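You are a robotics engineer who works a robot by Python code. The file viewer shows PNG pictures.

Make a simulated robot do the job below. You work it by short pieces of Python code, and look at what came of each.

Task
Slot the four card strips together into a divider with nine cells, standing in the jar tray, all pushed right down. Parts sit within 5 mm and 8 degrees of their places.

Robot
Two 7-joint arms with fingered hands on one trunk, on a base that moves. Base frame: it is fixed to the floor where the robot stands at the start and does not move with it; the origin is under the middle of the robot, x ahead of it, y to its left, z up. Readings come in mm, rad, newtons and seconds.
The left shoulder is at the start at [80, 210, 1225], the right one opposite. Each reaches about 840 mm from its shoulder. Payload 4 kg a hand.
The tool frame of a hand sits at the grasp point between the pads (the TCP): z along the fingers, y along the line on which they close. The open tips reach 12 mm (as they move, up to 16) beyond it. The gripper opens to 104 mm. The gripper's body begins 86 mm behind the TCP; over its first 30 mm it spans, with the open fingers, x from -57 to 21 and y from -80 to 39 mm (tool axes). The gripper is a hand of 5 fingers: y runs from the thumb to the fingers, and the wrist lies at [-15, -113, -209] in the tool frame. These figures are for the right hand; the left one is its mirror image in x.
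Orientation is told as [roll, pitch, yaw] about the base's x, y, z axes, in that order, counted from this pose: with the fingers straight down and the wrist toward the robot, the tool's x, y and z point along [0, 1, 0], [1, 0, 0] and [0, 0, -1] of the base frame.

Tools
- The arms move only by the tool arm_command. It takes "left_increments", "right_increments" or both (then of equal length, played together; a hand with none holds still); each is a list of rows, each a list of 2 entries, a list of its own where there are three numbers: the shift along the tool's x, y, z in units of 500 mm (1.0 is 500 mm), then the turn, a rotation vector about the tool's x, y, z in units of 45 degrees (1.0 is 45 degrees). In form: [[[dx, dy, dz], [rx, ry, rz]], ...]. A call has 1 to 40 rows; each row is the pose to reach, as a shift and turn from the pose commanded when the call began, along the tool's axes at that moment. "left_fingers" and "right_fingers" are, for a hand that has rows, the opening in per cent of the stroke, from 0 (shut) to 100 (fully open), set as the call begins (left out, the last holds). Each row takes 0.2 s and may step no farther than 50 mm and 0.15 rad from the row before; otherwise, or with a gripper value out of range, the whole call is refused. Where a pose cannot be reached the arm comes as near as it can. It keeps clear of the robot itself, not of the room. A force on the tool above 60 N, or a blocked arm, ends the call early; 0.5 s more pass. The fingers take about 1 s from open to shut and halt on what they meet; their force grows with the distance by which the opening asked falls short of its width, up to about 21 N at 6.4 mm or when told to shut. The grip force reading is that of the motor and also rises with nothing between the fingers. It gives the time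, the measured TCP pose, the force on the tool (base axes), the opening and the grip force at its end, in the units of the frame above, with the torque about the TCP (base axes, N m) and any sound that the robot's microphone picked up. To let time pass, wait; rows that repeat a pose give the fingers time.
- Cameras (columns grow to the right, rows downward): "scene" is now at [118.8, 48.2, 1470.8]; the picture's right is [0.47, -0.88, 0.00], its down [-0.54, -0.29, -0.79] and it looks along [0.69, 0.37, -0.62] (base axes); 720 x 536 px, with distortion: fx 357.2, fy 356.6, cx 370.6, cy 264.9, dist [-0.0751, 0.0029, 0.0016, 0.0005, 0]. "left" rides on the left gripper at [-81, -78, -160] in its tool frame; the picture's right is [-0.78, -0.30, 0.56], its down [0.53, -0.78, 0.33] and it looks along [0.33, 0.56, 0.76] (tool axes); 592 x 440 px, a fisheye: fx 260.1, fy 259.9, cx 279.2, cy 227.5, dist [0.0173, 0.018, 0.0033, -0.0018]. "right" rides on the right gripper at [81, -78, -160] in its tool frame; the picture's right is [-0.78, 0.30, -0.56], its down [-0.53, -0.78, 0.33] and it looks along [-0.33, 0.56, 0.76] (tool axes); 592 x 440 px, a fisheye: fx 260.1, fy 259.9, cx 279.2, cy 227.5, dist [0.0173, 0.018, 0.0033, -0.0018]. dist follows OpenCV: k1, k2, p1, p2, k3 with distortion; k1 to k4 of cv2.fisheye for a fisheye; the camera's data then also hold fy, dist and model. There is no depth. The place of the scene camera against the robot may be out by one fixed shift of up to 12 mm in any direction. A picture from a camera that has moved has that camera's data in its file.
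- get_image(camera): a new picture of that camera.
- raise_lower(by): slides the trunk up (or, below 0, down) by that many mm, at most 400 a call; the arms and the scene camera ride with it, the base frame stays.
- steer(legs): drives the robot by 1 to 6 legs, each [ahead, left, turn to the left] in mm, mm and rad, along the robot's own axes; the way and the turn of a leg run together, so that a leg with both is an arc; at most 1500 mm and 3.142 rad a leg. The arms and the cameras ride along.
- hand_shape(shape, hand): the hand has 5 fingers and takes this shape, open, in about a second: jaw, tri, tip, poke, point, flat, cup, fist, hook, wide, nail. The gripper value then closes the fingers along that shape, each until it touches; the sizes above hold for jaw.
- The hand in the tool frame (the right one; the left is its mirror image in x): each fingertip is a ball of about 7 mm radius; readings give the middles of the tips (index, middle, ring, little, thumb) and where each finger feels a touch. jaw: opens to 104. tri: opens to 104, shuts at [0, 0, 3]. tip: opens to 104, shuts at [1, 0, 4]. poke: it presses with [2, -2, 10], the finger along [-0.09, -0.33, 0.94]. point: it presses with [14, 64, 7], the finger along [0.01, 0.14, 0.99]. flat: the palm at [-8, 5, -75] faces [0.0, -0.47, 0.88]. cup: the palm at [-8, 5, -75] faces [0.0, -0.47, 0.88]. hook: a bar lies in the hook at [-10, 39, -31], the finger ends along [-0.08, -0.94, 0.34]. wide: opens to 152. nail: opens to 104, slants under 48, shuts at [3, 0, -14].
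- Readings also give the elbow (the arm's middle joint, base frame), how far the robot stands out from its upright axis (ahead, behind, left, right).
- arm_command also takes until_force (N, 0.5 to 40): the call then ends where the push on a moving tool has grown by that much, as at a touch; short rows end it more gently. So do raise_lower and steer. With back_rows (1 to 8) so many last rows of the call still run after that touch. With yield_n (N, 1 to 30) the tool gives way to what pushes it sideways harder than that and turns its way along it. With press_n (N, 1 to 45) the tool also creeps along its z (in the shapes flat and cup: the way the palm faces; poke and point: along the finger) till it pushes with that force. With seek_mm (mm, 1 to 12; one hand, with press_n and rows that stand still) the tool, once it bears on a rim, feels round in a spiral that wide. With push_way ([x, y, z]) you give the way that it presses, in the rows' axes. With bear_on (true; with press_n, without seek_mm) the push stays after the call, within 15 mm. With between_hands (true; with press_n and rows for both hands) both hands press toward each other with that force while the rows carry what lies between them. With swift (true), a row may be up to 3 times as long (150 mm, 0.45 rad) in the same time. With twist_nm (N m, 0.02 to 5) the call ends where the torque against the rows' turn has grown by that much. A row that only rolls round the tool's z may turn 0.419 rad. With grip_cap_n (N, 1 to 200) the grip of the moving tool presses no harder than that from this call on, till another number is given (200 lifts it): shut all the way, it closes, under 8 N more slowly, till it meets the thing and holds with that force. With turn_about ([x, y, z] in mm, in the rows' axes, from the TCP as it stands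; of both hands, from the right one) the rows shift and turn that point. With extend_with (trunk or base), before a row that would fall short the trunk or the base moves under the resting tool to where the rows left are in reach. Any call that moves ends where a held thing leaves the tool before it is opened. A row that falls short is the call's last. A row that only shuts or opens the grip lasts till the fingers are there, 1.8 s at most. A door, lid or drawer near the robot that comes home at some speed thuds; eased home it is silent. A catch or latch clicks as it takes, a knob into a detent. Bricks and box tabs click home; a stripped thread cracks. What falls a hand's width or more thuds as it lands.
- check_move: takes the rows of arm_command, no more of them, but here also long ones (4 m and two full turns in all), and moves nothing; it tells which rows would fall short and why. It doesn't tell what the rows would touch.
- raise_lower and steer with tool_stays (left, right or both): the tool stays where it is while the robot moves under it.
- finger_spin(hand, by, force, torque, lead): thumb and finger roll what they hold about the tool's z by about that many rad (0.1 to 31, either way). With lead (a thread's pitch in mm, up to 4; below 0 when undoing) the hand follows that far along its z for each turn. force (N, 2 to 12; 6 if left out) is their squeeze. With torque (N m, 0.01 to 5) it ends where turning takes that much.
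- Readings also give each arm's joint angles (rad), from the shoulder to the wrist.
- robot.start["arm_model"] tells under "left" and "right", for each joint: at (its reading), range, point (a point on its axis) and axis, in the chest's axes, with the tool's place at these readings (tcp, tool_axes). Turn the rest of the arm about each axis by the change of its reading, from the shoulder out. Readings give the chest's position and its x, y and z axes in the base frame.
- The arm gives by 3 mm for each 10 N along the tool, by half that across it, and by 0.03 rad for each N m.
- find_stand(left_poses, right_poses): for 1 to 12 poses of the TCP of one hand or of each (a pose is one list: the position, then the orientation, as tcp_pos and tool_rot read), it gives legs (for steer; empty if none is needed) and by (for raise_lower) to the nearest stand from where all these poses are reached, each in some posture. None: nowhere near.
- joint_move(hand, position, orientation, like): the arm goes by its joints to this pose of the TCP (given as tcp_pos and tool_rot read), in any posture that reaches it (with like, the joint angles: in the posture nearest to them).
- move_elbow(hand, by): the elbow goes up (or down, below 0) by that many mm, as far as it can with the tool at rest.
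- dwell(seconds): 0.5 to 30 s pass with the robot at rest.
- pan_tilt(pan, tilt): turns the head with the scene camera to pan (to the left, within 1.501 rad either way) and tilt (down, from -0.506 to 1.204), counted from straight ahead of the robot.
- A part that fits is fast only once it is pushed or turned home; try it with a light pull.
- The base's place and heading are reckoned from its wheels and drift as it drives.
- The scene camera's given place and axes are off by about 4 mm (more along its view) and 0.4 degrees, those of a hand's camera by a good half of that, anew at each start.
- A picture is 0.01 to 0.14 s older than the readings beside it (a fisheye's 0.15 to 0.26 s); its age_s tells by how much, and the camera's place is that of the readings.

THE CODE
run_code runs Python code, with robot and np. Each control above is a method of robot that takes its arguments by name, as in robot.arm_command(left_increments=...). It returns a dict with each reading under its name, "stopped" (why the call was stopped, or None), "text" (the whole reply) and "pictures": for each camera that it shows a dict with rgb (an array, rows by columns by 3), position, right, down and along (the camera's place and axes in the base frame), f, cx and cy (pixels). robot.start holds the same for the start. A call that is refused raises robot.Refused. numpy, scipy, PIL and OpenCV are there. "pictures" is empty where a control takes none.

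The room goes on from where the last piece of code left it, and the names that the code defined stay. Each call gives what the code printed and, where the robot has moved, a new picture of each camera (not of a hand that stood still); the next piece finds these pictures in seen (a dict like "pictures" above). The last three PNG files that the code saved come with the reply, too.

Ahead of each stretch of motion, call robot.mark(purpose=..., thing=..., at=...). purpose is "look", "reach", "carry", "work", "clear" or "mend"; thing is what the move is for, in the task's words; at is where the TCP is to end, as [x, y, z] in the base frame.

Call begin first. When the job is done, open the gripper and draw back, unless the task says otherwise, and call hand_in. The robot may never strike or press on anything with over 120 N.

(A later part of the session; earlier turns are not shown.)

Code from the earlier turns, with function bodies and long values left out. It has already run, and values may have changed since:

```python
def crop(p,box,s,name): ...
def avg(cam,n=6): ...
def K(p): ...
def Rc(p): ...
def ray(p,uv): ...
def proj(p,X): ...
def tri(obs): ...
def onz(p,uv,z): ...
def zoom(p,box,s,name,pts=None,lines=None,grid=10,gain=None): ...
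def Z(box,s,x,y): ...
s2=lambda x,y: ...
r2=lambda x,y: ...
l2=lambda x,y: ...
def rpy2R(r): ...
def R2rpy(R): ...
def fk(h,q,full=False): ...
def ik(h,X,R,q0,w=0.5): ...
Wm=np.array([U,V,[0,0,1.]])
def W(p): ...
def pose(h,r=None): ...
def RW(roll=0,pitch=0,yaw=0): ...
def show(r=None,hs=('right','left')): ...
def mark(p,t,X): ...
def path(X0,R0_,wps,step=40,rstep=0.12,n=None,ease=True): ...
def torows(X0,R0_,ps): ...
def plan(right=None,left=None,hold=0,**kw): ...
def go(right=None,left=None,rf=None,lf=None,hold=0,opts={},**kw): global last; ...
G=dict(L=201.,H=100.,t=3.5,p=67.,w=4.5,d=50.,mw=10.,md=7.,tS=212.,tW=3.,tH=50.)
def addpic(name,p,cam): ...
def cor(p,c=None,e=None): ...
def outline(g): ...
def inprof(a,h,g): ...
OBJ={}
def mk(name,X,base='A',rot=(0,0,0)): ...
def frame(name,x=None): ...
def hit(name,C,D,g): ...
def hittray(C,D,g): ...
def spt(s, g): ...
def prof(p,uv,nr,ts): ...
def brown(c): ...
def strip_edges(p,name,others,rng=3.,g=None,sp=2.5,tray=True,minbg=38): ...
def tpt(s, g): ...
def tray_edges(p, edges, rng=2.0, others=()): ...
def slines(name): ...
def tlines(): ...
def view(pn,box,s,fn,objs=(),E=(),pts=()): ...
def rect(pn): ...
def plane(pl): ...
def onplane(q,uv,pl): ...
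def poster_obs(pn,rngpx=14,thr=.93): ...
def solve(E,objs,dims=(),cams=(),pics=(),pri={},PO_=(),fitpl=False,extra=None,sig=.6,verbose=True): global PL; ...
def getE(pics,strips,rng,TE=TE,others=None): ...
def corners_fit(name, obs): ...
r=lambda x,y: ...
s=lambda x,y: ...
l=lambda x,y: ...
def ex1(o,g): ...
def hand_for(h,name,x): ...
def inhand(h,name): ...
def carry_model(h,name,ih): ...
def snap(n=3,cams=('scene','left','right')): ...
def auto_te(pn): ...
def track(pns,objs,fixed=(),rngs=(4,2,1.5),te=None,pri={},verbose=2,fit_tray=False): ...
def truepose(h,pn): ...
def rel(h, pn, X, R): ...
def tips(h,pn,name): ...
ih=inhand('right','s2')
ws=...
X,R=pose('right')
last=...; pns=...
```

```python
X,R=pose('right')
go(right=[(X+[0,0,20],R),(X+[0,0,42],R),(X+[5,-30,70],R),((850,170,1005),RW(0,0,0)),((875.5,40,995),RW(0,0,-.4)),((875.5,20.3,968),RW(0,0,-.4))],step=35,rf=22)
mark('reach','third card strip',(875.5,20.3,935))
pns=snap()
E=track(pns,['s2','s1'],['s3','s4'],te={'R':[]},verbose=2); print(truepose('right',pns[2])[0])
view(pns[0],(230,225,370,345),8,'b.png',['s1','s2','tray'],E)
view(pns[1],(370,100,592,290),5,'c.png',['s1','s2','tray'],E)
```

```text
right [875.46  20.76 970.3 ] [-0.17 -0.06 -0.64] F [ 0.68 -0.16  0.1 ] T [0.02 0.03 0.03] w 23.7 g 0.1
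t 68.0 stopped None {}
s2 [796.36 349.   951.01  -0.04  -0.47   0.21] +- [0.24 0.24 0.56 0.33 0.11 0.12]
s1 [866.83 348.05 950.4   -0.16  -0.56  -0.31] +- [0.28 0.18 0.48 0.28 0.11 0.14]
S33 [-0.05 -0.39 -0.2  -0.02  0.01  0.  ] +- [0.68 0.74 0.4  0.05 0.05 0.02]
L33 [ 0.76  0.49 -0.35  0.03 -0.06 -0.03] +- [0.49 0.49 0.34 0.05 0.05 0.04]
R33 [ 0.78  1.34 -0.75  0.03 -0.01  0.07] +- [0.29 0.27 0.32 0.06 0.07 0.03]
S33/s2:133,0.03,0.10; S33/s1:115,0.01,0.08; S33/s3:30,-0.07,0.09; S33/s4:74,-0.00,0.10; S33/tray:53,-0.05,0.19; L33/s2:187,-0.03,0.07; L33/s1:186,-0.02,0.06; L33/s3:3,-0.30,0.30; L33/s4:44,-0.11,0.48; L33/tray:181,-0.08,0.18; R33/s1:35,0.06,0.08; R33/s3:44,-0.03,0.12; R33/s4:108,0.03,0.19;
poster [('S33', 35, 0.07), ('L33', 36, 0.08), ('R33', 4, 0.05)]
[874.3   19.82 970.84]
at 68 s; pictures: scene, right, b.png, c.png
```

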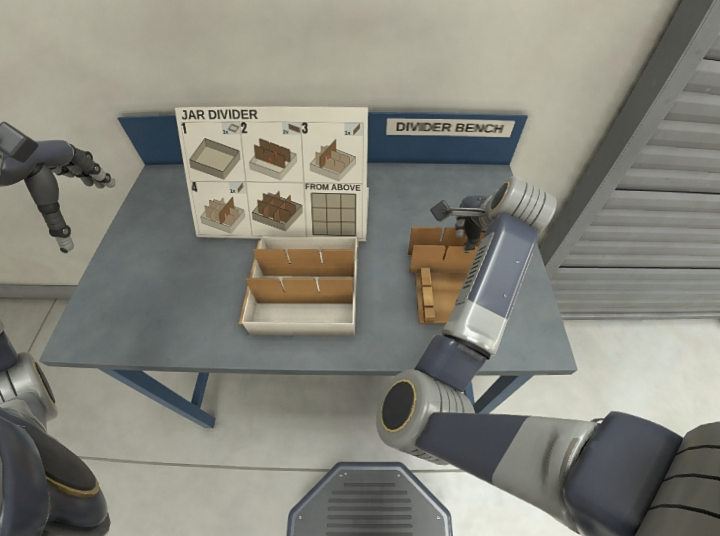

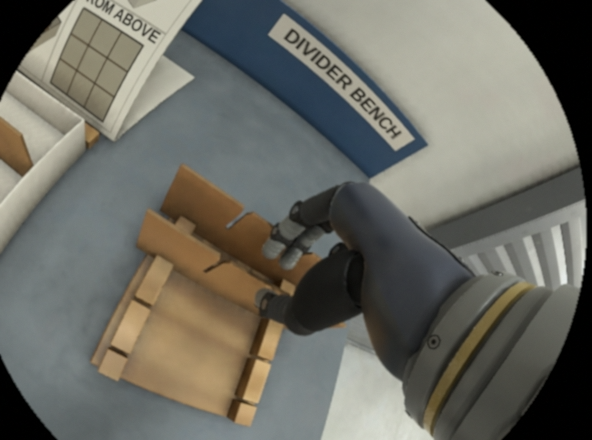

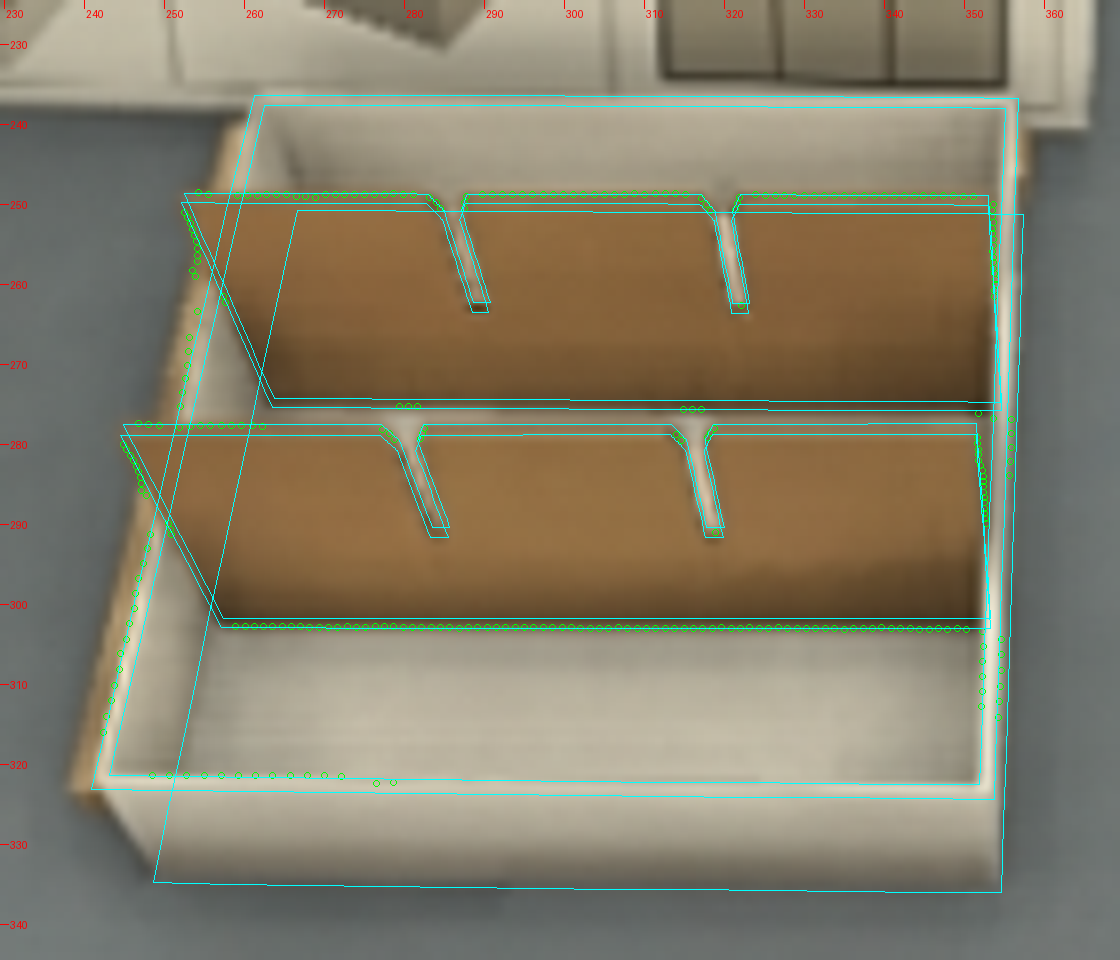

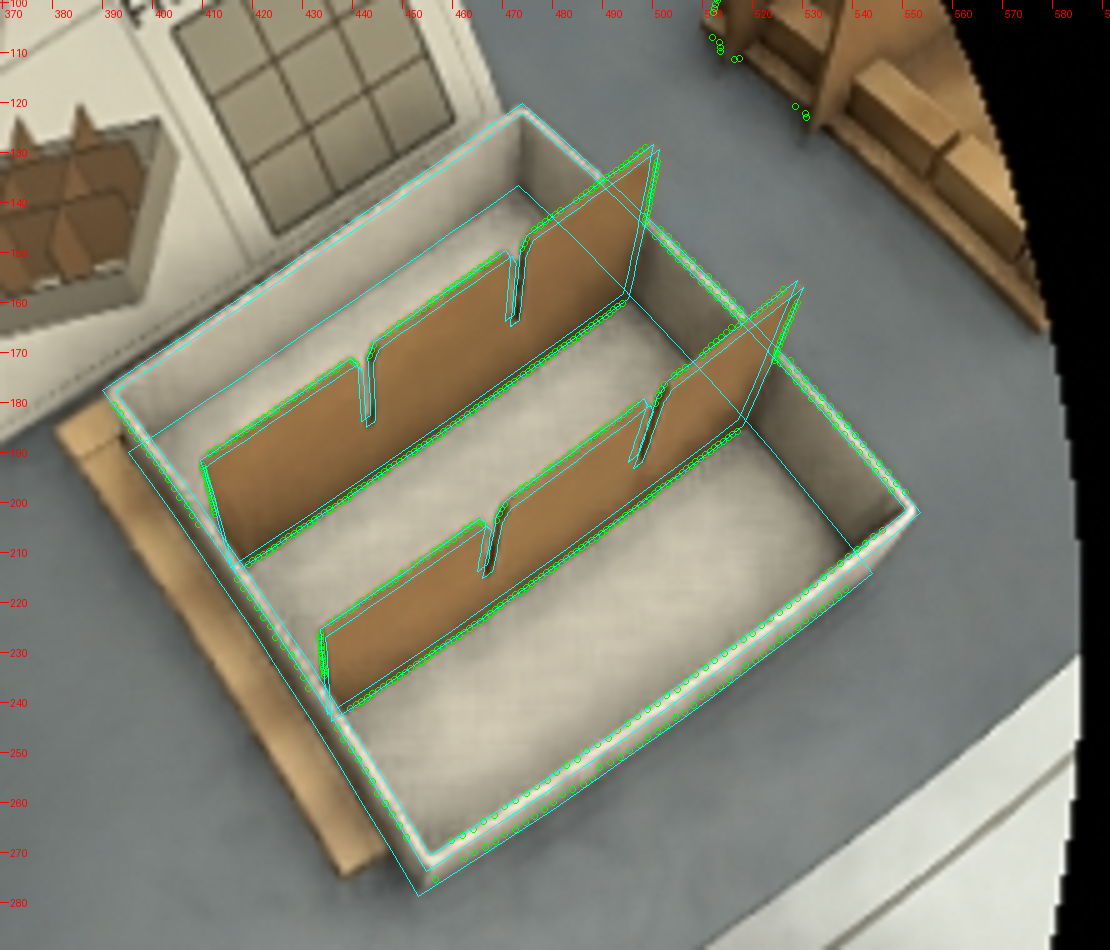

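```python
def chest():
    return Wm@np.array(last['chest position']), Wm@np.array(last['chest axes']).T
def ikw(h,X,R,q):
    c,A=chest(); return ik(h,A.T@(np.array(X,float)-c),A.T@R,q)
def follow(h,ps,q):
    mm=9;me=0
    for X,R in ps:
        q,e,m=ikw(h,X,R,q); mm=min(mm,m); me=max(me,e)
    c,A=chest(); P=fk(h,q,True)[2]@A.T+c
    return q,me,mm,P
for (u,v,z,a,yw) in [(780,110,1110,90,0),(780,110,1110,75,0),(800,60,1110,90,0),(800,110,1110,80,15),(780,150,1110,80,15),(780,110,1110,70,20),(800,110,1090,90,20)]:
    Rr=RW(a,0,yw); Rl=RW(a-180,0,yw); Xr=np.array([u,v,z]); Xl=Xr+Rr[:,2]*58
    qr,e,m,P=follow('right',path(np.array([875,20,970.]),RW(),[((850,30,1050),RW(20,0,0)),(Xr,Rr)]),np.array(last['right_joint angles']))
    print((u,v,z,a,yw),'R',qr,round(e,1),round(m,2),'elbow',P[3],'wrist',P[5])
    ql,e,m,P=follow('left',path(*pose('left'),[(Xl+Rr[:,2]*60,Rl),(Xl,Rl)]),np.array(last['left_joint angles']))
    print('    L',ql,round(e,1),round(m,2),'elbow',P[3],'wrist',P[5])
    ql,e,m,P=follow('left',path(Xl,Rl,[((831,383,1060),RW(0,0,-90)),((831,383,932),None)]),ql)
    print('    L2',ql,round(e,1),round(m,2),'elbow',P[3],'wrist',P[5])
```

```text
(780, 110, 1110, 90, 0) R [-0.19  1.66  2.57  1.73 -0.72 -2.01 -1.18] 0.4 0.0 elbow [ 681.32   65.93 1346.3 ] wrist [ 666.74  -99.22 1095.42]
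    L [ 0.77  0.07 -0.98  1.77  1.36 -0.74  0.36] 0.0 0.14 elbow [ 386.87  439.77 1004.1 ] wrist [ 666.58  377.19 1095.  ]
    L2 [ 0.75  1.06 -1.39  1.11  1.67 -1.31 -1.35] 0.0 0.47 elbow [ 568.53  611.57 1154.26] wrist [ 846.    496.45 1141.19]
(780, 110, 1110, 75, 0) R [-0.45  1.61  2.23  1.85 -0.52 -2.   -1.05] 0.0 0.0 elbow [ 653.03  145.89 1327.96] wrist [ 666.49  -95.97 1149.76]
    L [ 0.69  0.01 -0.9   1.57  1.89 -0.72 -0.07] 0.0 0.14 elbow [ 373.21  426.28 1004.04] wrist [ 666.57  364.2  1026.36]
    L2 [ 0.75  1.06 -1.39  1.11  1.67 -1.31 -1.35] 0.0 0.42 elbow [ 568.59  611.67 1154.46] wrist [ 846.    496.45 1141.19]
(800, 60, 1110, 90, 0) R [-0.04  1.64  2.53  1.59 -0.81 -2.01 -1.12] 0.0 0.0 elbow [ 688.38   23.75 1341.07] wrist [ 686.49 -149.24 1095.11]
    L [ 0.58  0.25 -1.05  1.67  1.34 -0.47  0.5 ] 0.0 0.14 elbow [ 436.11  470.89 1011.13] wrist [ 686.58  327.19 1095.  ]
    L2 [ 0.75  1.06 -1.39  1.11  1.66 -1.31 -1.35] 0.0 0.47 elbow [ 568.51  611.52 1154.17] wrist [ 846.    496.45 1141.19]
(800, 110, 1110, 80, 15) R [-0.24  1.64  2.33  1.5  -0.84 -1.99 -1.07] 0.0 0.01 elbow [ 676.99   86.16 1339.05] wrist [ 744.36 -120.92 1131.66]
    L [ 0.81 -0.21 -1.    1.74  1.59 -0.49 -0.04] 0.0 0.14 elbow [ 328.21  379.43 1013.  ] wrist [ 623.01  332.29 1048.84]
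    L2 [ 0.75  1.06 -1.39  1.11  1.66 -1.31 -1.35] 0.0 0.48 elbow [ 568.45  611.4  1153.95] wrist [ 846.    496.45 1141.19]
(780, 150, 1110, 80, 15) R [-0.38  1.65  2.34  1.62 -0.77 -1.99 -1.09] 0.0 0.02 elbow [ 662.16  124.46 1342.32] wrist [ 724.36  -80.92 1131.66]
    L [ 0.78 -0.32 -0.76  1.83  1.54 -0.71 -0.03] 0.0 0.14 elbow [ 303.88  354.19 1024.14] wrist [ 603.01  372.29 1048.83]
    L2 [ 0.75  1.06 -1.39  1.11  1.66 -1.31 -1.35] 0.0 0.47 elbow [ 568.44  611.39 1153.93] wrist [ 846.    496.45 1141.19]
(780, 110, 1110, 70, 20) R [-0.3   1.71  2.26  1.57 -0.98 -1.96 -1.19] 0.0 0.05 elbow [ 668.79  100.92 1359.74] wrist [ 742.33 -118.38 1167.57]
    L [ 0.98 -0.5  -0.98  1.65  1.89 -0.7  -0.5 ] 0.0 0.14 elbow [ 291.53  302.1  1046.34] wrist [ 589.3   302.31 1004.53]
    L2 [ 0.75  1.06 -1.39  1.11  1.66 -1.31 -1.35] 0.0 0.46 elbow [ 568.44  611.39 1153.94] wrist [ 846.    496.45 1141.19]
(800, 110, 1090, 90, 20) R [-0.1   1.55  2.51  1.29 -0.95 -2.01 -1.04] 0.0 0.0 elbow [ 688.64   41.43 1313.36] wrist [ 764.9  -125.44 1075.1 ]
    L [ 0.82 -0.32 -1.01  1.86  1.07 -0.45  0.26] 0.0 0.14 elbow [ 308.03  356.87 1022.27] wrist [ 602.03  322.28 1075.  ]
    L2 [ 0.75  1.06 -1.38  1.11  1.66 -1.31 -1.35] 0.0 0.5 elbow [ 568.3  611.1 1153.4] wrist [ 846.    496.45 1141.19]
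at 68 s; pictures: none, as the robot has not moved
```

```python
print(last['right_joint angles'],Wm@np.array(last['right_elbow']))
Xr=np.array([790,110,1120.]); Rr=RW(90,0,0)
print(robot.check_move(**plan(right=[((860,25,1060),RW(15,0,0)),(Xr,Rr)]))['text'])
q0,e,m=ikw('right',(860,20,1090),RW(),np.array(last['right_joint angles'])); print(q0,e,m)
c,A=chest()
for seed in([0.77,0.07,-0.98,1.77,1.36,-0.74,0.36],[0.2,0.0,-0.3,1.8,1.3,-1,0.3],[-0.2,0.1,0.3,1.8,1.2,-1.2,0.3]):
    q1,e,m=ikw('right',Xr,Rr,np.array(seed)); P=fk('right',q1,True)[2]@A.T+c; print(q1,e,m,'elbow',P[3])
    for t in np.linspace(0,1,7):
        X,R=fk('right',q0+(q1-q0)*t); X=A@X+c; R=A@R
        cs=np.array([[a,0,z] for a in(-103,103) for z in(-20,76)])@R.T+X
        print('   ',X,np.degrees(R2rpy(R)).round(0),'low',cs[:,2].min().round())
```

```text
[-0.756, 0.712, 1.108, 1.6, -0.382, -1.304, -0.457] [ 515.32  144.73 1073.1 ]
every row is in reach
right fingertips at the last pose, as now bent (base frame): [[760.0, 296.0, 1128.0], [760.0, 296.0, 1111.0], [749.0, 232.0, 1094.0], [750.0, 225.0, 1083.0], [724.0, 286.0, 1119.0]]
[-0.72  1.    1.02  1.74 -0.61 -1.59 -0.57] 0.001112303203482836 0.41295540487264204
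[ 1.01  0.17 -0.76  1.72  1.58 -1.17  0.29] 0.0009524114422498756 0.841087550219122 elbow [ 399.2   -38.28 1005.95]
    [ 860.01   20.   1090.02] [-0. -0. -0.] low 1014.0
    [ 908.69  -14.74 1135.08] [  2. -15.  -1.] low 1058.0
    [ 923.39  -17.25 1144.92] [  7. -22.   1.] low 1063.0
    [ 909.56    4.32 1121.81] [ 19. -22.   3.] low 1024.0
    [ 872.41   40.81 1091.77] [ 37. -17.   2.] low 974.0
    [ 826.25   81.98 1086.13] [61. -9.  0.] low 961.0
    [ 790.01  110.   1120.02] [90.  0. -0.] low 1017.0
[ 0.44  0.13 -0.11  1.72  1.49 -1.26  0.29] 0.0008369736497438769 0.7462816793908873 elbow [ 407.87   -9.53 1003.97]
    [ 860.01   20.   1090.02] [-0. -0. -0.] low 1014.0
    [ 897.22    9.33 1108.99] [  6. -11.  -1.] low 1025.0
    [ 909.46   17.61 1112.43] [ 15. -17.   0.] low 1017.0
    [ 898.36   40.01 1102.77] [ 27. -18.   0.] low 993.0
    [ 868.23   69.21 1092.28] [ 44. -15.  -0.] low 970.0
    [ 828.15   96.3  1095.56] [66. -8. -1.] low 972.0
    [ 790.01  110.   1120.02] [90.  0. -0.] low 1017.0
[-0.04  0.14  0.42  1.72  1.44 -1.33  0.28] 0.0007153484537171737 0.6808254861578606 elbow [ 415.05   10.08 1004.44]
    [ 860.01   20.   1090.02] [-0. -0. -0.] low 1014.0
    [ 887.18   31.19 1090.57] [ 9. -8.  0.] low 1001.0
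    [ 895.46   50.66 1088.58] [ 20. -13.   0.] low 984.0
    [ 885.39   74.32 1086.05] [ 34. -14.  -0.] low 969.0
    [ 860.25   96.46 1087.83] [ 51. -12.  -1.] low 963.0
    [ 826.04  110.58 1098.71] [69. -7. -1.] low 976.0
    [ 790.01  110.   1120.02] [90.  0. -0.] low 1017.0
at 68 s; pictures: scene
```

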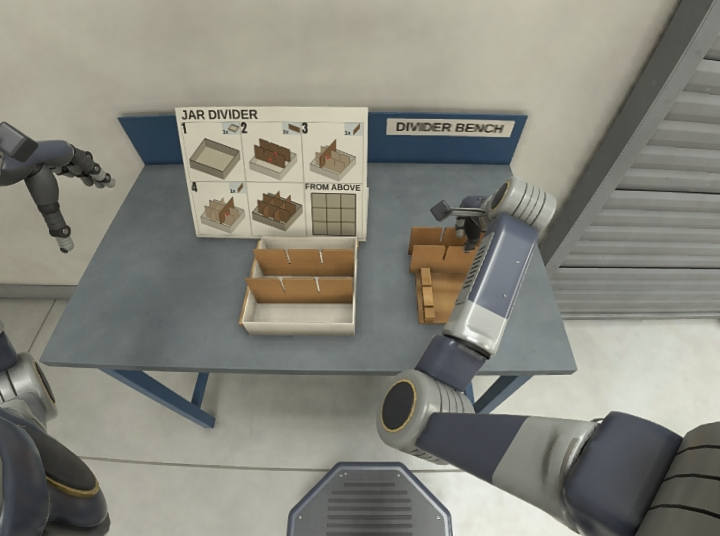

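```python
mark('reach','third card strip',(875,20.3,935))
go(right=[rel('right','R33',(875.0,20.3,935),RW(0,0,-.4))],step=20)
last=robot.arm_command(right_increments=[[[0,0,0],[0,0,0]]],right_fingers=1); show(last,['right']); print(last['right_fingertips'])
last=robot.hand_shape(shape='tri',hand='left')
X,R=pose('right')
mark('carry','third card strip',(790,110,1140))
go(right=[(X+[0,0,30],R)],step=10); print(last['right_fingertips'],last['right_touch'])
a=plan(right=[((850,20,1110),RW())],left=[((790,290,1140),RW(-90,0,0))]); print(robot.check_move(**a)['text'])
OBJ['s3']['x'][2]+=30
pns=snap(cams=('scene','right'))
E=track(pns,['s3'],['s1','s2','s4'],te={'R':[]},rngs=(6,4,2,1.5),verbose=1); ihR=inhand('right','s3'); print(ihR)
```

```text
right [875.17  20.   934.  ] [-0.06 -0.06 -0.64] F [ 0.33  0.54 -0.7 ] T [-0.04  0.01  0.01] w 23.7 g 0.1
t 69.3 stopped None {}
right [876.14  20.6  933.9 ] [-0.29  0.   -0.52] F [ 0.23 -0.77  0.9 ] T [ 0.01 -0.02  0.  ] w 0.5 g 11.1
t 71.0 stopped None {'left_mean force': [0.04, -0.08, -0.01], 'right_mean force': [0.21, 0.11, -0.06], 'right_touch': [[7.8, -1.6, 4.0], [-7.9, -1.7, 3.8], None, None, [-0.1, -4.0, 2.2]]}
[[7.8, 4.5, 4.5], [-8.1, 4.3, 4.1], [-25.0, -6.8, -59.9], [-35.5, -8.0, -66.2], [-0.8, -9.1, 2.1]]
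right [874.95  20.36 963.7 ] [-0.23 -0.06 -0.52] F [0.04 0.61 0.4 ] T [ 0.    0.01 -0.01] w 1.2 g 12.1
t 73.3 stopped None {'right_touch': [[9.5, -1.4, 3.2], [-7.9, -0.6, 2.6], None, None, [0.4, -3.7, 1.6]]}
[[9.2, 3.7, 3.2], [-8.1, 4.3, 4.1], [-25.6, -3.9, -65.8], [-37.6, -6.1, -71.5], [-0.8, -9.1, 2.1]] [[9.5, -1.4, 3.2], [-7.9, -0.6, 2.6], None, None, [0.4, -3.7, 1.6]]
every row is in reach
left fingertips at the last pose, as now bent (base frame): [[757.0, 473.0, 1150.0], [758.0, 473.0, 1133.0], [681.0, 515.0, 1116.0], [678.0, 522.0, 1105.0], [642.0, 448.0, 1141.0]]
right fingertips at the last pose, as now bent (base frame): [[825.0, 224.0, 1107.0], [829.0, 208.0, 1106.0], [826.0, 189.0, 1176.0], [827.0, 177.0, 1181.0], [815.0, 212.0, 1108.0]]
s3 [874.14  19.81 983.72   0.21   3.89  -2.11] +- [0.38 0.26 0.67 0.19 0.22 0.13]
S34/s3:15,-0.07,0.10; S34/s1:115,0.06,0.11; S34/s2:133,0.04,0.11; S34/s4:74,-0.04,0.11; S34/tray:55,-0.03,0.20; R34/s3:87,0.00,0.04; R34/s1:32,0.02,0.10; R34/s4:82,0.03,0.20;
poster [('S34', 36, 0.08), ('R34', 3, 0.08)]
(array([ -0.64,  -0.78, -20.02]), array([[ 1.  ,  0.03, -0.01],
       [ 0.03, -1.  ,  0.07],
       [-0.01, -0.07, -1.  ]]))
at 73 s; pictures: scene, right
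```

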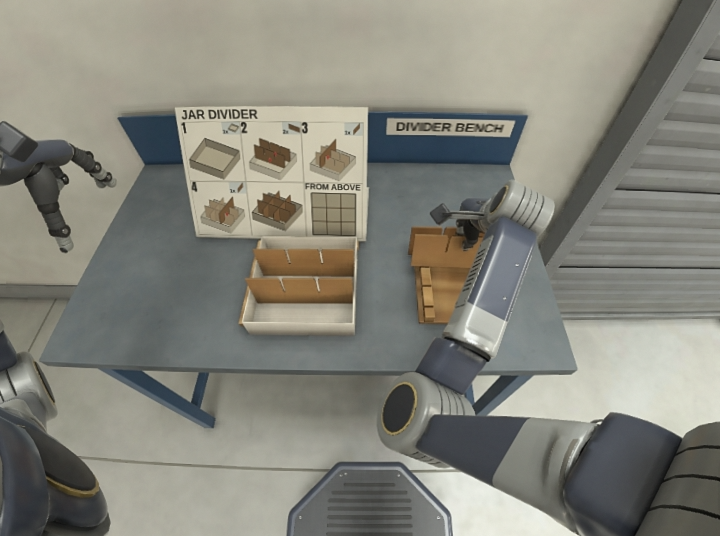

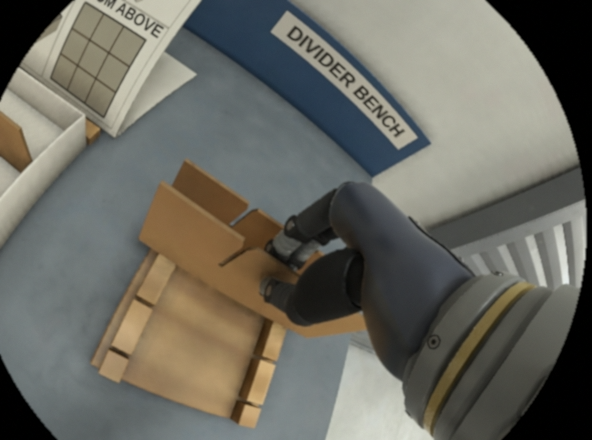

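```python
go(right=[((868,20,1030),RW()),((845,20,1115),RW())],left=[((790,290,1140),RW(-90,0,0))],lf=30)
print(last['left_joint angles'],Wm@np.array(last['left_elbow']),last['right_joint angles'])
def jm(h,X,R,like):
    global last
    last=robot.joint_move(hand=h,position=[float(a) for a in Wm.T@np.array(X,float)],orientation=[float(a) for a in R2rpy(Wm.T@R)],like=[float(a) for a in like]); show(last,[h])
q1,e,m=ikw('right',(790,110,1140),RW(90,0,0),np.array([0.1,0.1,0.2,1.75,1.4,-1.3,0.3])); print(q1,e,m)
jm('right',(790,110,1140),RW(90,0,0),q1); print(last['right_joint angles'],last['right_fingertips'])
carry_model('right','s3',ihR); pns=snap()
```

```text
right [ 847.04   17.92 1113.9 ] [0.17 0.11 0.34] F [ 0.26  0.66 -0.7 ] T [0.   0.01 0.02] w 1.2 g 11.6
left [ 786.97  290.65 1142.  ] [-90.01  -0.11   0.05] F [-0.08  0.53  0.2 ] T [-0.02  0.   -0.01] w 31.8 g 0.0
t 77.9 stopped None {'right_touch': [[9.8, -0.1, 3.5], [-8.0, -0.7, 2.6], None, None, [0.3, -3.9, 1.9]]}
[0.85, 0.15, -0.646, 1.805, 1.496, -1.133, 0.387] [ 398.38  454.24 1006.4 ] [-0.675, 0.991, 0.918, 1.805, -0.59, -1.719, -0.56]
[ 0.14  0.16  0.22  1.76  1.44 -1.31  0.36] 0.00034122654683719616 0.6926957161127119
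Traceback (most recent call last):
  File "code50", line 8, in <module>
    jm('right',(790,110,1140),RW(90,0,0),q1); print(last['right_joint angles'],last['right_fingertips'])
    ~~^^^^^^^^^^^^^^^^^^^^^^^^^^^^^^^^^^^^^^
  File "code50", line 6, in jm
    last=robot.joint_move(hand=h,position=[float(a) for a in Wm.T@np.array(X,float)],orientation=[float(a) for a in R2rpy(Wm.T@R)],like=[float(a) for a in like]); show(last,[h])
Refused: it found no way there; nothing moved
at 78 s; pictures: scene, right, left
```

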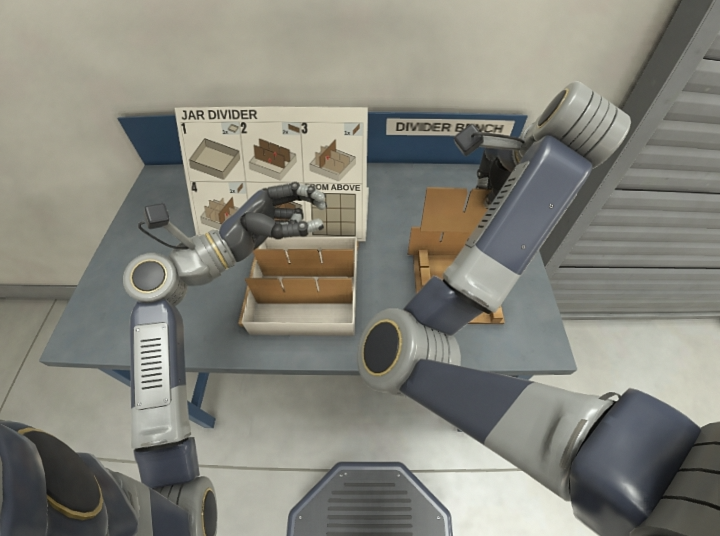

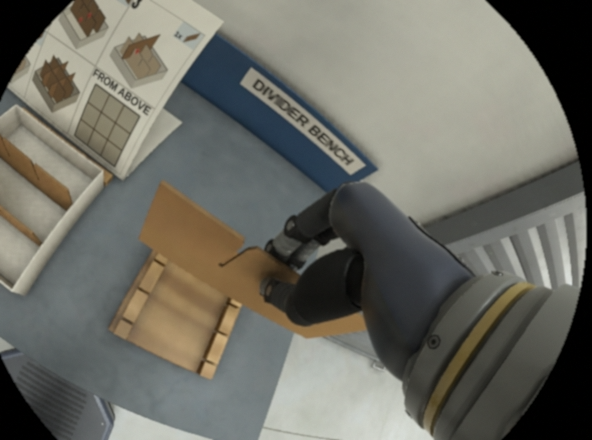

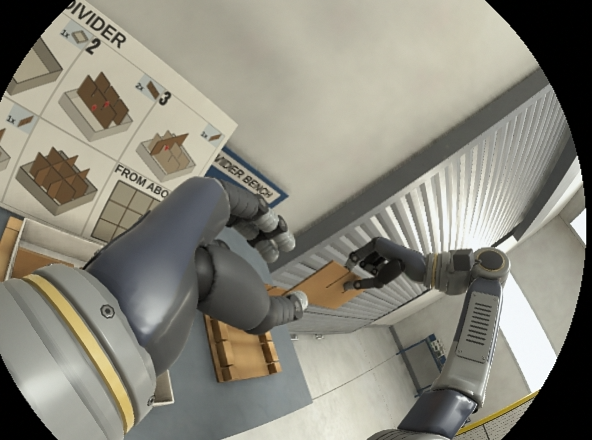

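```python
print(Wm@np.array(last['right_elbow']))
last=robot.move_elbow(hand='right',by=-120); show(last,['right']); print(last['right_joint angles'],Wm@np.array(last['right_elbow']))
wp=[((790,110,1140),RW(90,0,0))]
q,e,m,P=follow('right',path(*pose('right'),wp),np.array(last['right_joint angles'])); print(q,e,m,P[3])
print(robot.check_move(**plan(right=wp))['text'])
```

```text
[ 572.96  166.46 1130.  ]
right [ 845.85   15.94 1115.1 ] [0.17 0.23 0.22] F [ 0.36  0.22 -0.2 ] T [ 0.02 -0.03  0.02] w 1.2 g 12.0
t 79.1 stopped None {'right_touch': [[9.1, -1.0, 3.0], [-7.9, -1.4, 2.7], None, None, [-0.8, -4.6, 2.1]]}
[-0.297, 0.77, 0.38, 1.805, -0.223, -1.868, -0.216] [ 574.85   68.8  1076.6 ]
[-0.17  0.18  0.57  1.76  1.39 -1.36  0.35] 0.0015312509276562659 0.04144394997817358 [ 425.82   17.24 1006.68]
every row is in reach
right fingertips at the last pose, as now bent (base frame): [[746.0, 296.0, 1149.0], [746.0, 297.0, 1132.0], [754.0, 227.0, 1115.0], [753.0, 222.0, 1103.0], [733.0, 292.0, 1140.0]]
at 79 s; pictures: scene
```

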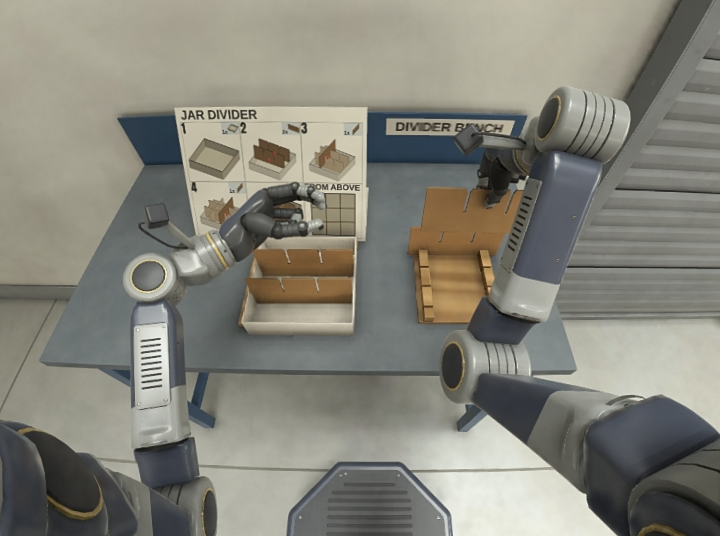

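```python
wp=[((845,30,1122),RW(45,0,0)),((790,110,1140),RW(90,0,0))]
q,e,m,P=follow('right',path(*pose('right'),wp),np.array(last['right_joint angles'])); print(q,e,m,P[3])
go(right=wp); print(last['right_joint angles'],last['right_fingertips'])
carry_model('right','s3',ihR); pns=snap()
view(pns[0],(250,100,480,300),5,'a.png',['s3'])
view(pns[1],(150,100,450,400),3.5,'b.png',['s3'])
view(pns[2],(100,150,400,400),3.5,'c.png',['s3'])
```

```text
[-0.06  0.17  0.44  1.76  1.41 -1.34  0.35] 0.0013485637308360743 0.0719857090226721 [ 423.1    10.52 1006.04]
right [ 789.75  112.02 1139.9 ] [89.78  0.11 -0.06] F [-0.55 -1.   -0.1 ] T [-0.02  0.   -0.01] w 1.2 g 11.9
t 83.6 stopped None {'right_touch': [[9.4, -1.8, 2.5], [-7.8, -0.6, 3.0], None, None, [0.3, -3.8, 1.9]]}
[-0.73, 0.4, 1.325, 1.775, 1.178, -1.616, 0.281] [[9.2, 3.7, 3.2], [-8.2, 3.5, 4.3], [-25.6, -3.9, -65.8], [-37.6, -6.1, -71.5], [-0.8, -9.1, 2.1]]
at 84 s; pictures: scene, right, a.png, b.png, c.png
```

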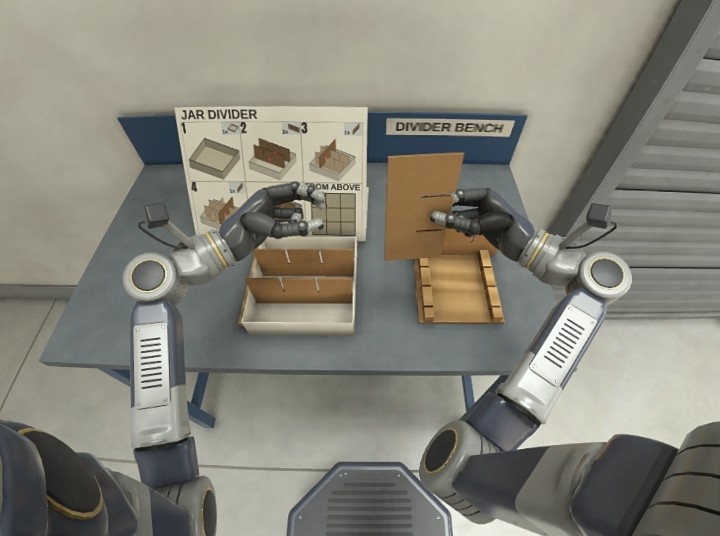

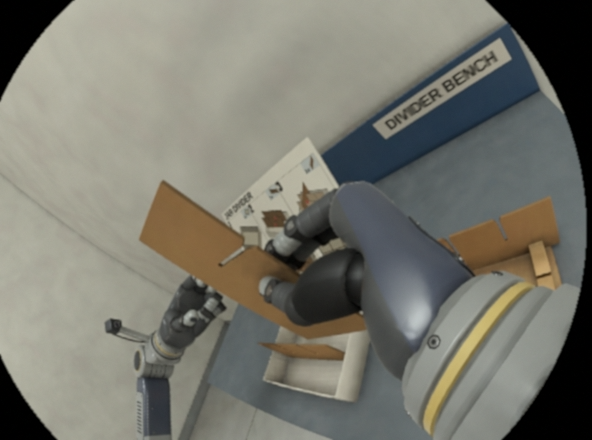

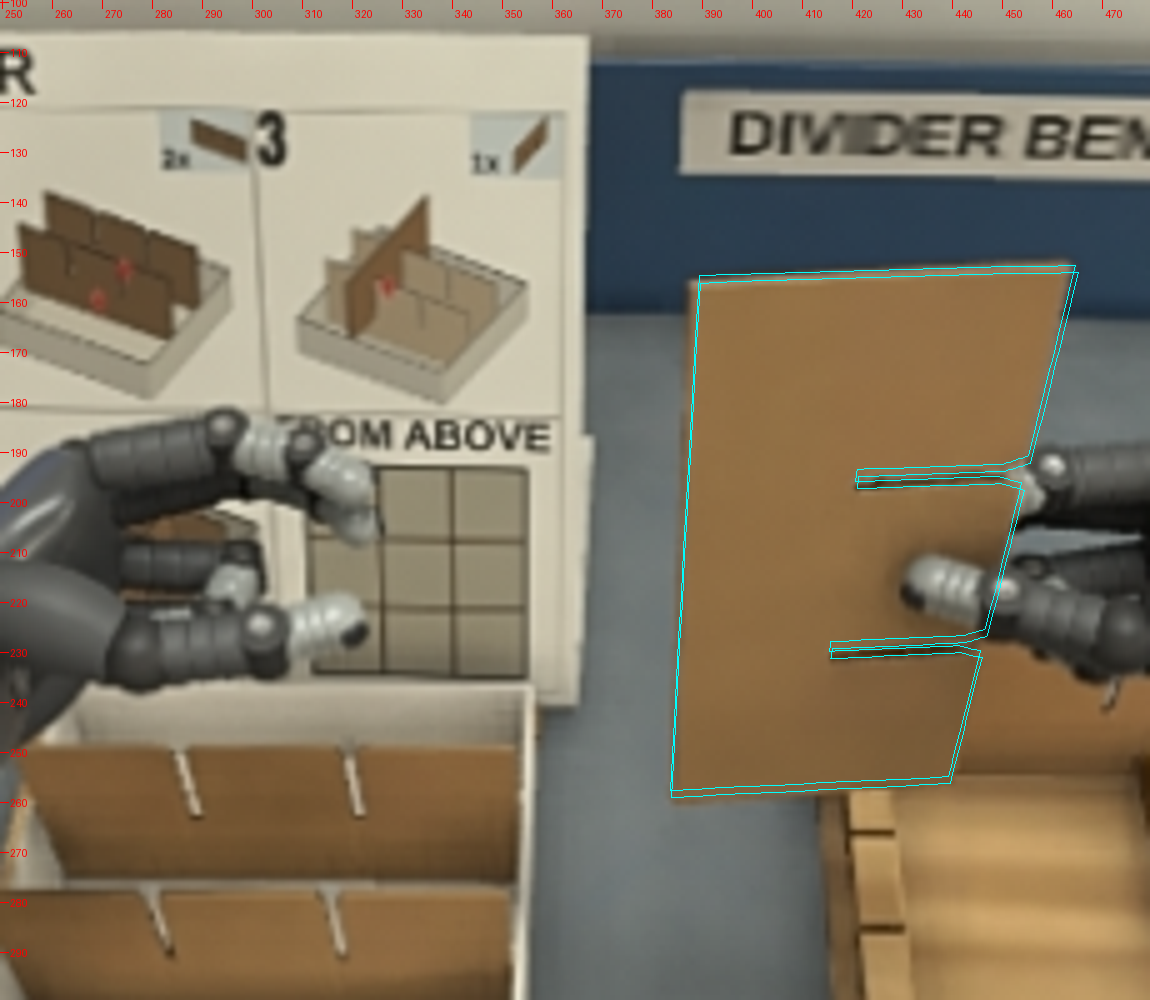

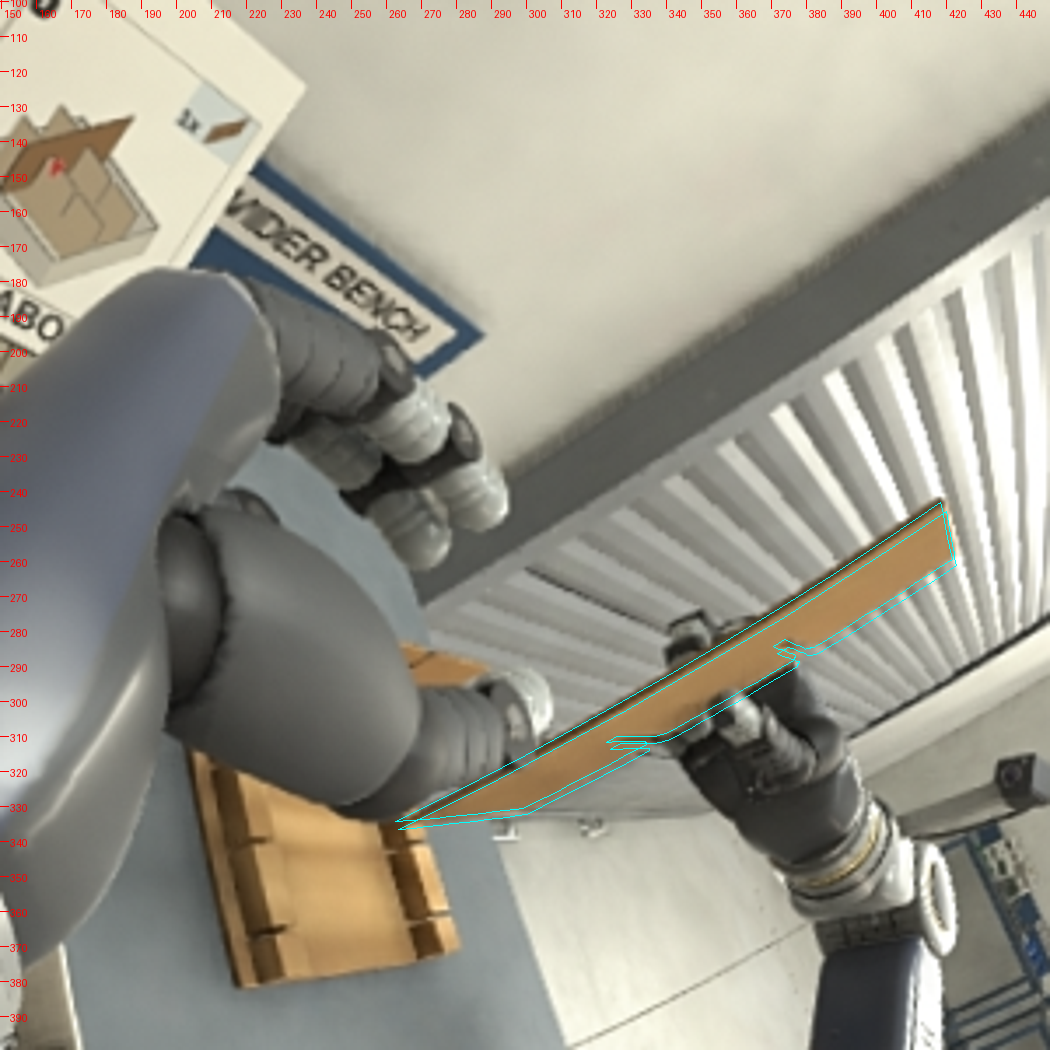

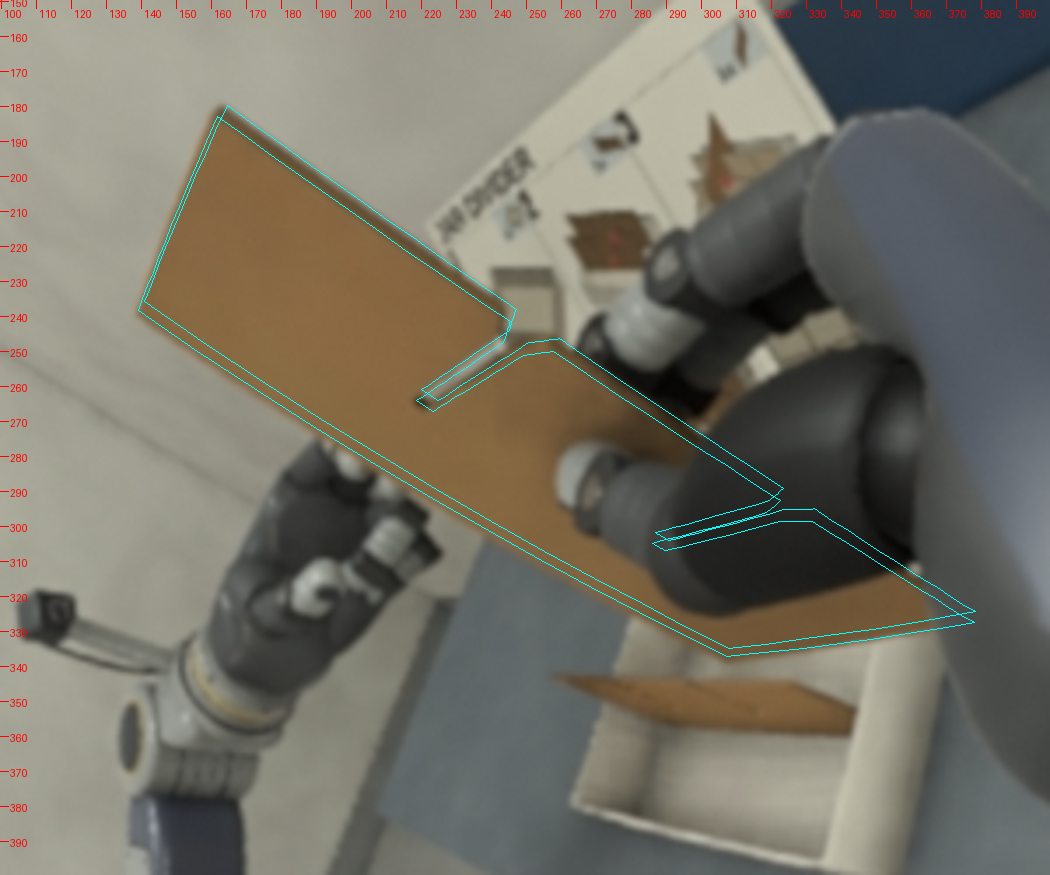

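```python
E=track(pns,['s3'],['s1','s2','s4'],te={'R':[],'L':[]},rngs=(5,3,2,1.5),verbose=2)
G0=dict(G)
PB=[(pn,o) for pn in pns for o in [poster_obs(pn)] if o is not None]
x3=OBJ['s3']['x'].copy()
solve(E,['s3'],('L','H','p','w','d','mw','md'),(),pns,{},PB,verbose=1)
view(pns[0],(375,140,475,270),9,'a.png',[],[])
G.update(G0); OBJ['s3']['x']=x3
def grasp_left(name,depth=19,back=0,off=.5):
    Xo,Ro=frame(name); z=Ro[:,2]; y=Ro[:,1]*np.sign(Ro[0,1]); x=np.cross(y,z)
    return Xo+z*(-G['H']+depth-back)+y*off,np.c_[x,y,z]
Xg,Rg=grasp_left('s3'); print(Xg,np.degrees(R2rpy(Rg)),truepose('left',pns[1])[0],pose('left')[0])
```

```text
s3 [ 789.57   92.25 1140.06   89.41    5.38    2.17] +- [0.22 0.21 0.28 0.08 0.07 0.08]
S35 [ 1.03 -1.61 -0.12 -0.1  -0.06 -0.01] +- [0.57 0.61 0.37 0.05 0.04 0.02]
L35 [-0.7   1.53 -1.21 -0.05 -0.01 -0.08] +- [0.44 0.35 0.25 0.04 0.06 0.04]
R35 [ 1.08  0.42 -0.79  0.2   0.09  0.08] +- [0.41 0.3  0.18 0.03 0.04 0.04]
S35/s3:136,-0.10,0.11; S35/s1:115,0.04,0.10; S35/s2:131,0.01,0.07; S35/s4:17,0.25,0.25; S35/tray:54,0.05,0.26; L35/s3:221,0.18,0.19; L35/s1:51,-0.52,0.53; L35/s2:3,-1.47,1.47; L35/s4:44,-0.04,0.17; R35/s3:210,0.08,0.14; R35/s2:169,0.16,0.17; R35/s4:99,-0.06,0.11;
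poster [('S35', 28, 0.05), ('L35', 22, 0.12), ('R35', 8, 0.19)]
s3 [ 789.8    92.2  1139.69   89.44    5.39    2.21] +- [0.22 0.26 0.27 0.08 0.07 0.08]
{'L': (206.84, 0.23), 'H': (95.26, 0.18), 'p': (69.88, 0.28), 'w': (5.04, 0.2), 'd': (48.85, 1.15), 'mw': (10.83, 0.67), 'md': (7.0, 0.95)}
S35/s3:136,-0.07,0.08; S35/s1:115,0.06,0.10; S35/s2:131,0.02,0.09; S35/s4:17,0.38,0.38; S35/tray:54,0.04,0.23; L35/s3:221,0.18,0.21; L35/s1:51,-0.31,0.32; L35/s2:3,-1.47,1.47; L35/s4:44,-0.05,0.20; R35/s3:210,0.06,0.12; R35/s2:169,0.17,0.17; R35/s4:99,-0.05,0.09;
poster [('S35', 28, 0.05), ('L35', 22, 0.12), ('R35', 8, 0.12)]
[ 783.66  168.25 1139.46] [-90.44   2.07   4.8 ] [ 786.1   289.95 1141.57] [ 787.74  289.13 1142.4 ]
at 84 s; pictures: a.png
```

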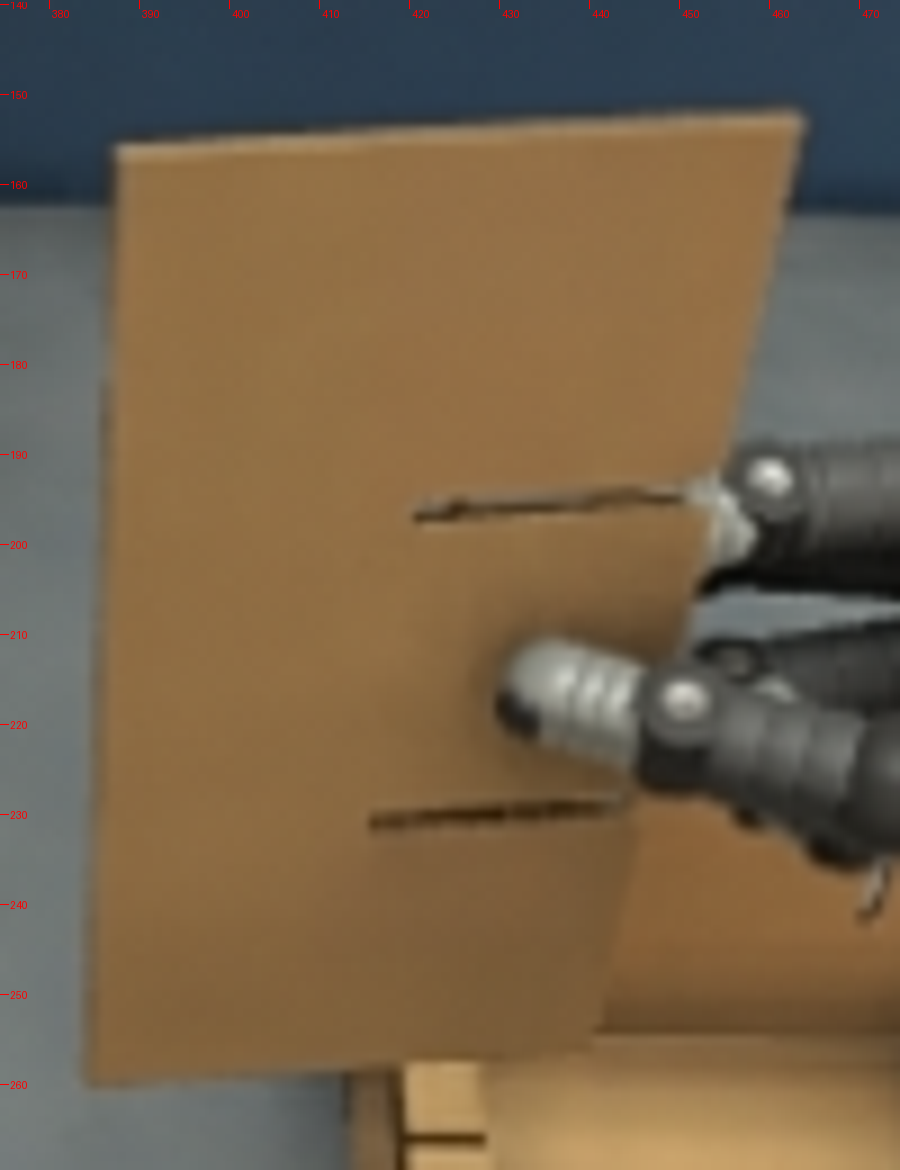

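```python
G['L']=206.3
wp=[rel('left',pns[1],*grasp_left('s3',back=50)),rel('left',pns[1],*grasp_left('s3'))]
print(robot.check_move(**plan(left=wp))['text'])
mark('reach','third card strip',wp[-1][0])
go(left=wp,step=30)
pns=snap()
E=track(pns,['s3'],['s1','s2','s4'],te={'R':[],'L':[]},rngs=(3,2,1.5),verbose=2); tips('left',pns[1],'s3'); tips('right',pns[2],'s3')
```

```text
every row is in reach
left fingertips at the last pose, as now bent (base frame): [[749.0, 347.0, 1148.0], [748.0, 347.0, 1130.0], [700.0, 395.0, 1114.0], [697.0, 400.0, 1103.0], [703.0, 334.0, 1140.0]]
left [ 786.4   169.13 1140.8 ] [-90.18   1.83   4.92] F [0.05 0.19 0.  ] T [ 0.01 -0.02  0.02] w 31.8 g 0.0
t 86.0 stopped None {'right_touch': [[8.7, -1.0, 3.3], [-8.6, -0.7, 2.9], None, None, [-0.5, -4.3, 1.4]]}
s3 [ 789.45   92.08 1139.99   89.5     5.39    2.09] +- [0.21 0.21 0.27 0.07 0.07 0.09]
S36 [ 0.34 -1.01  0.08 -0.06 -0.02  0.01] +- [0.55 0.66 0.4  0.05 0.04 0.03]
L36 [-0.08  2.5   0.69  0.07  0.02  0.  ] +- [0.36 0.3  0.29 0.05 0.06 0.04]
R36 [ 0.94  0.11 -0.56  0.07 -0.01  0.14] +- [0.41 0.29 0.17 0.03 0.04 0.04]
S36/s3:116,-0.07,0.10; S36/s1:56,-0.04,0.20; S36/s2:84,-0.03,0.07; S36/s4:18,0.15,0.15; S36/tray:35,0.02,0.34; L36/s3:114,0.04,0.08; L36/s1:77,-0.11,0.15; R36/s3:197,0.11,0.14; R36/s2:171,0.12,0.14; R36/s4:98,-0.07,0.11;
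poster [('S36', 32, 0.06), ('L36', 14, 0.16), ('R36', 8, 0.16)]
tips in strip frame [[8.9, -24.9, -71.8], [-9.0, -25.0, -72.0], [0.1, 22.9, -72.1]]
tips in strip frame [[10.7, -5.3, -22.4], [-6.7, -5.8, -23.6], [0.2, 7.2, -22.4]]
at 86 s; pictures: scene, left
```

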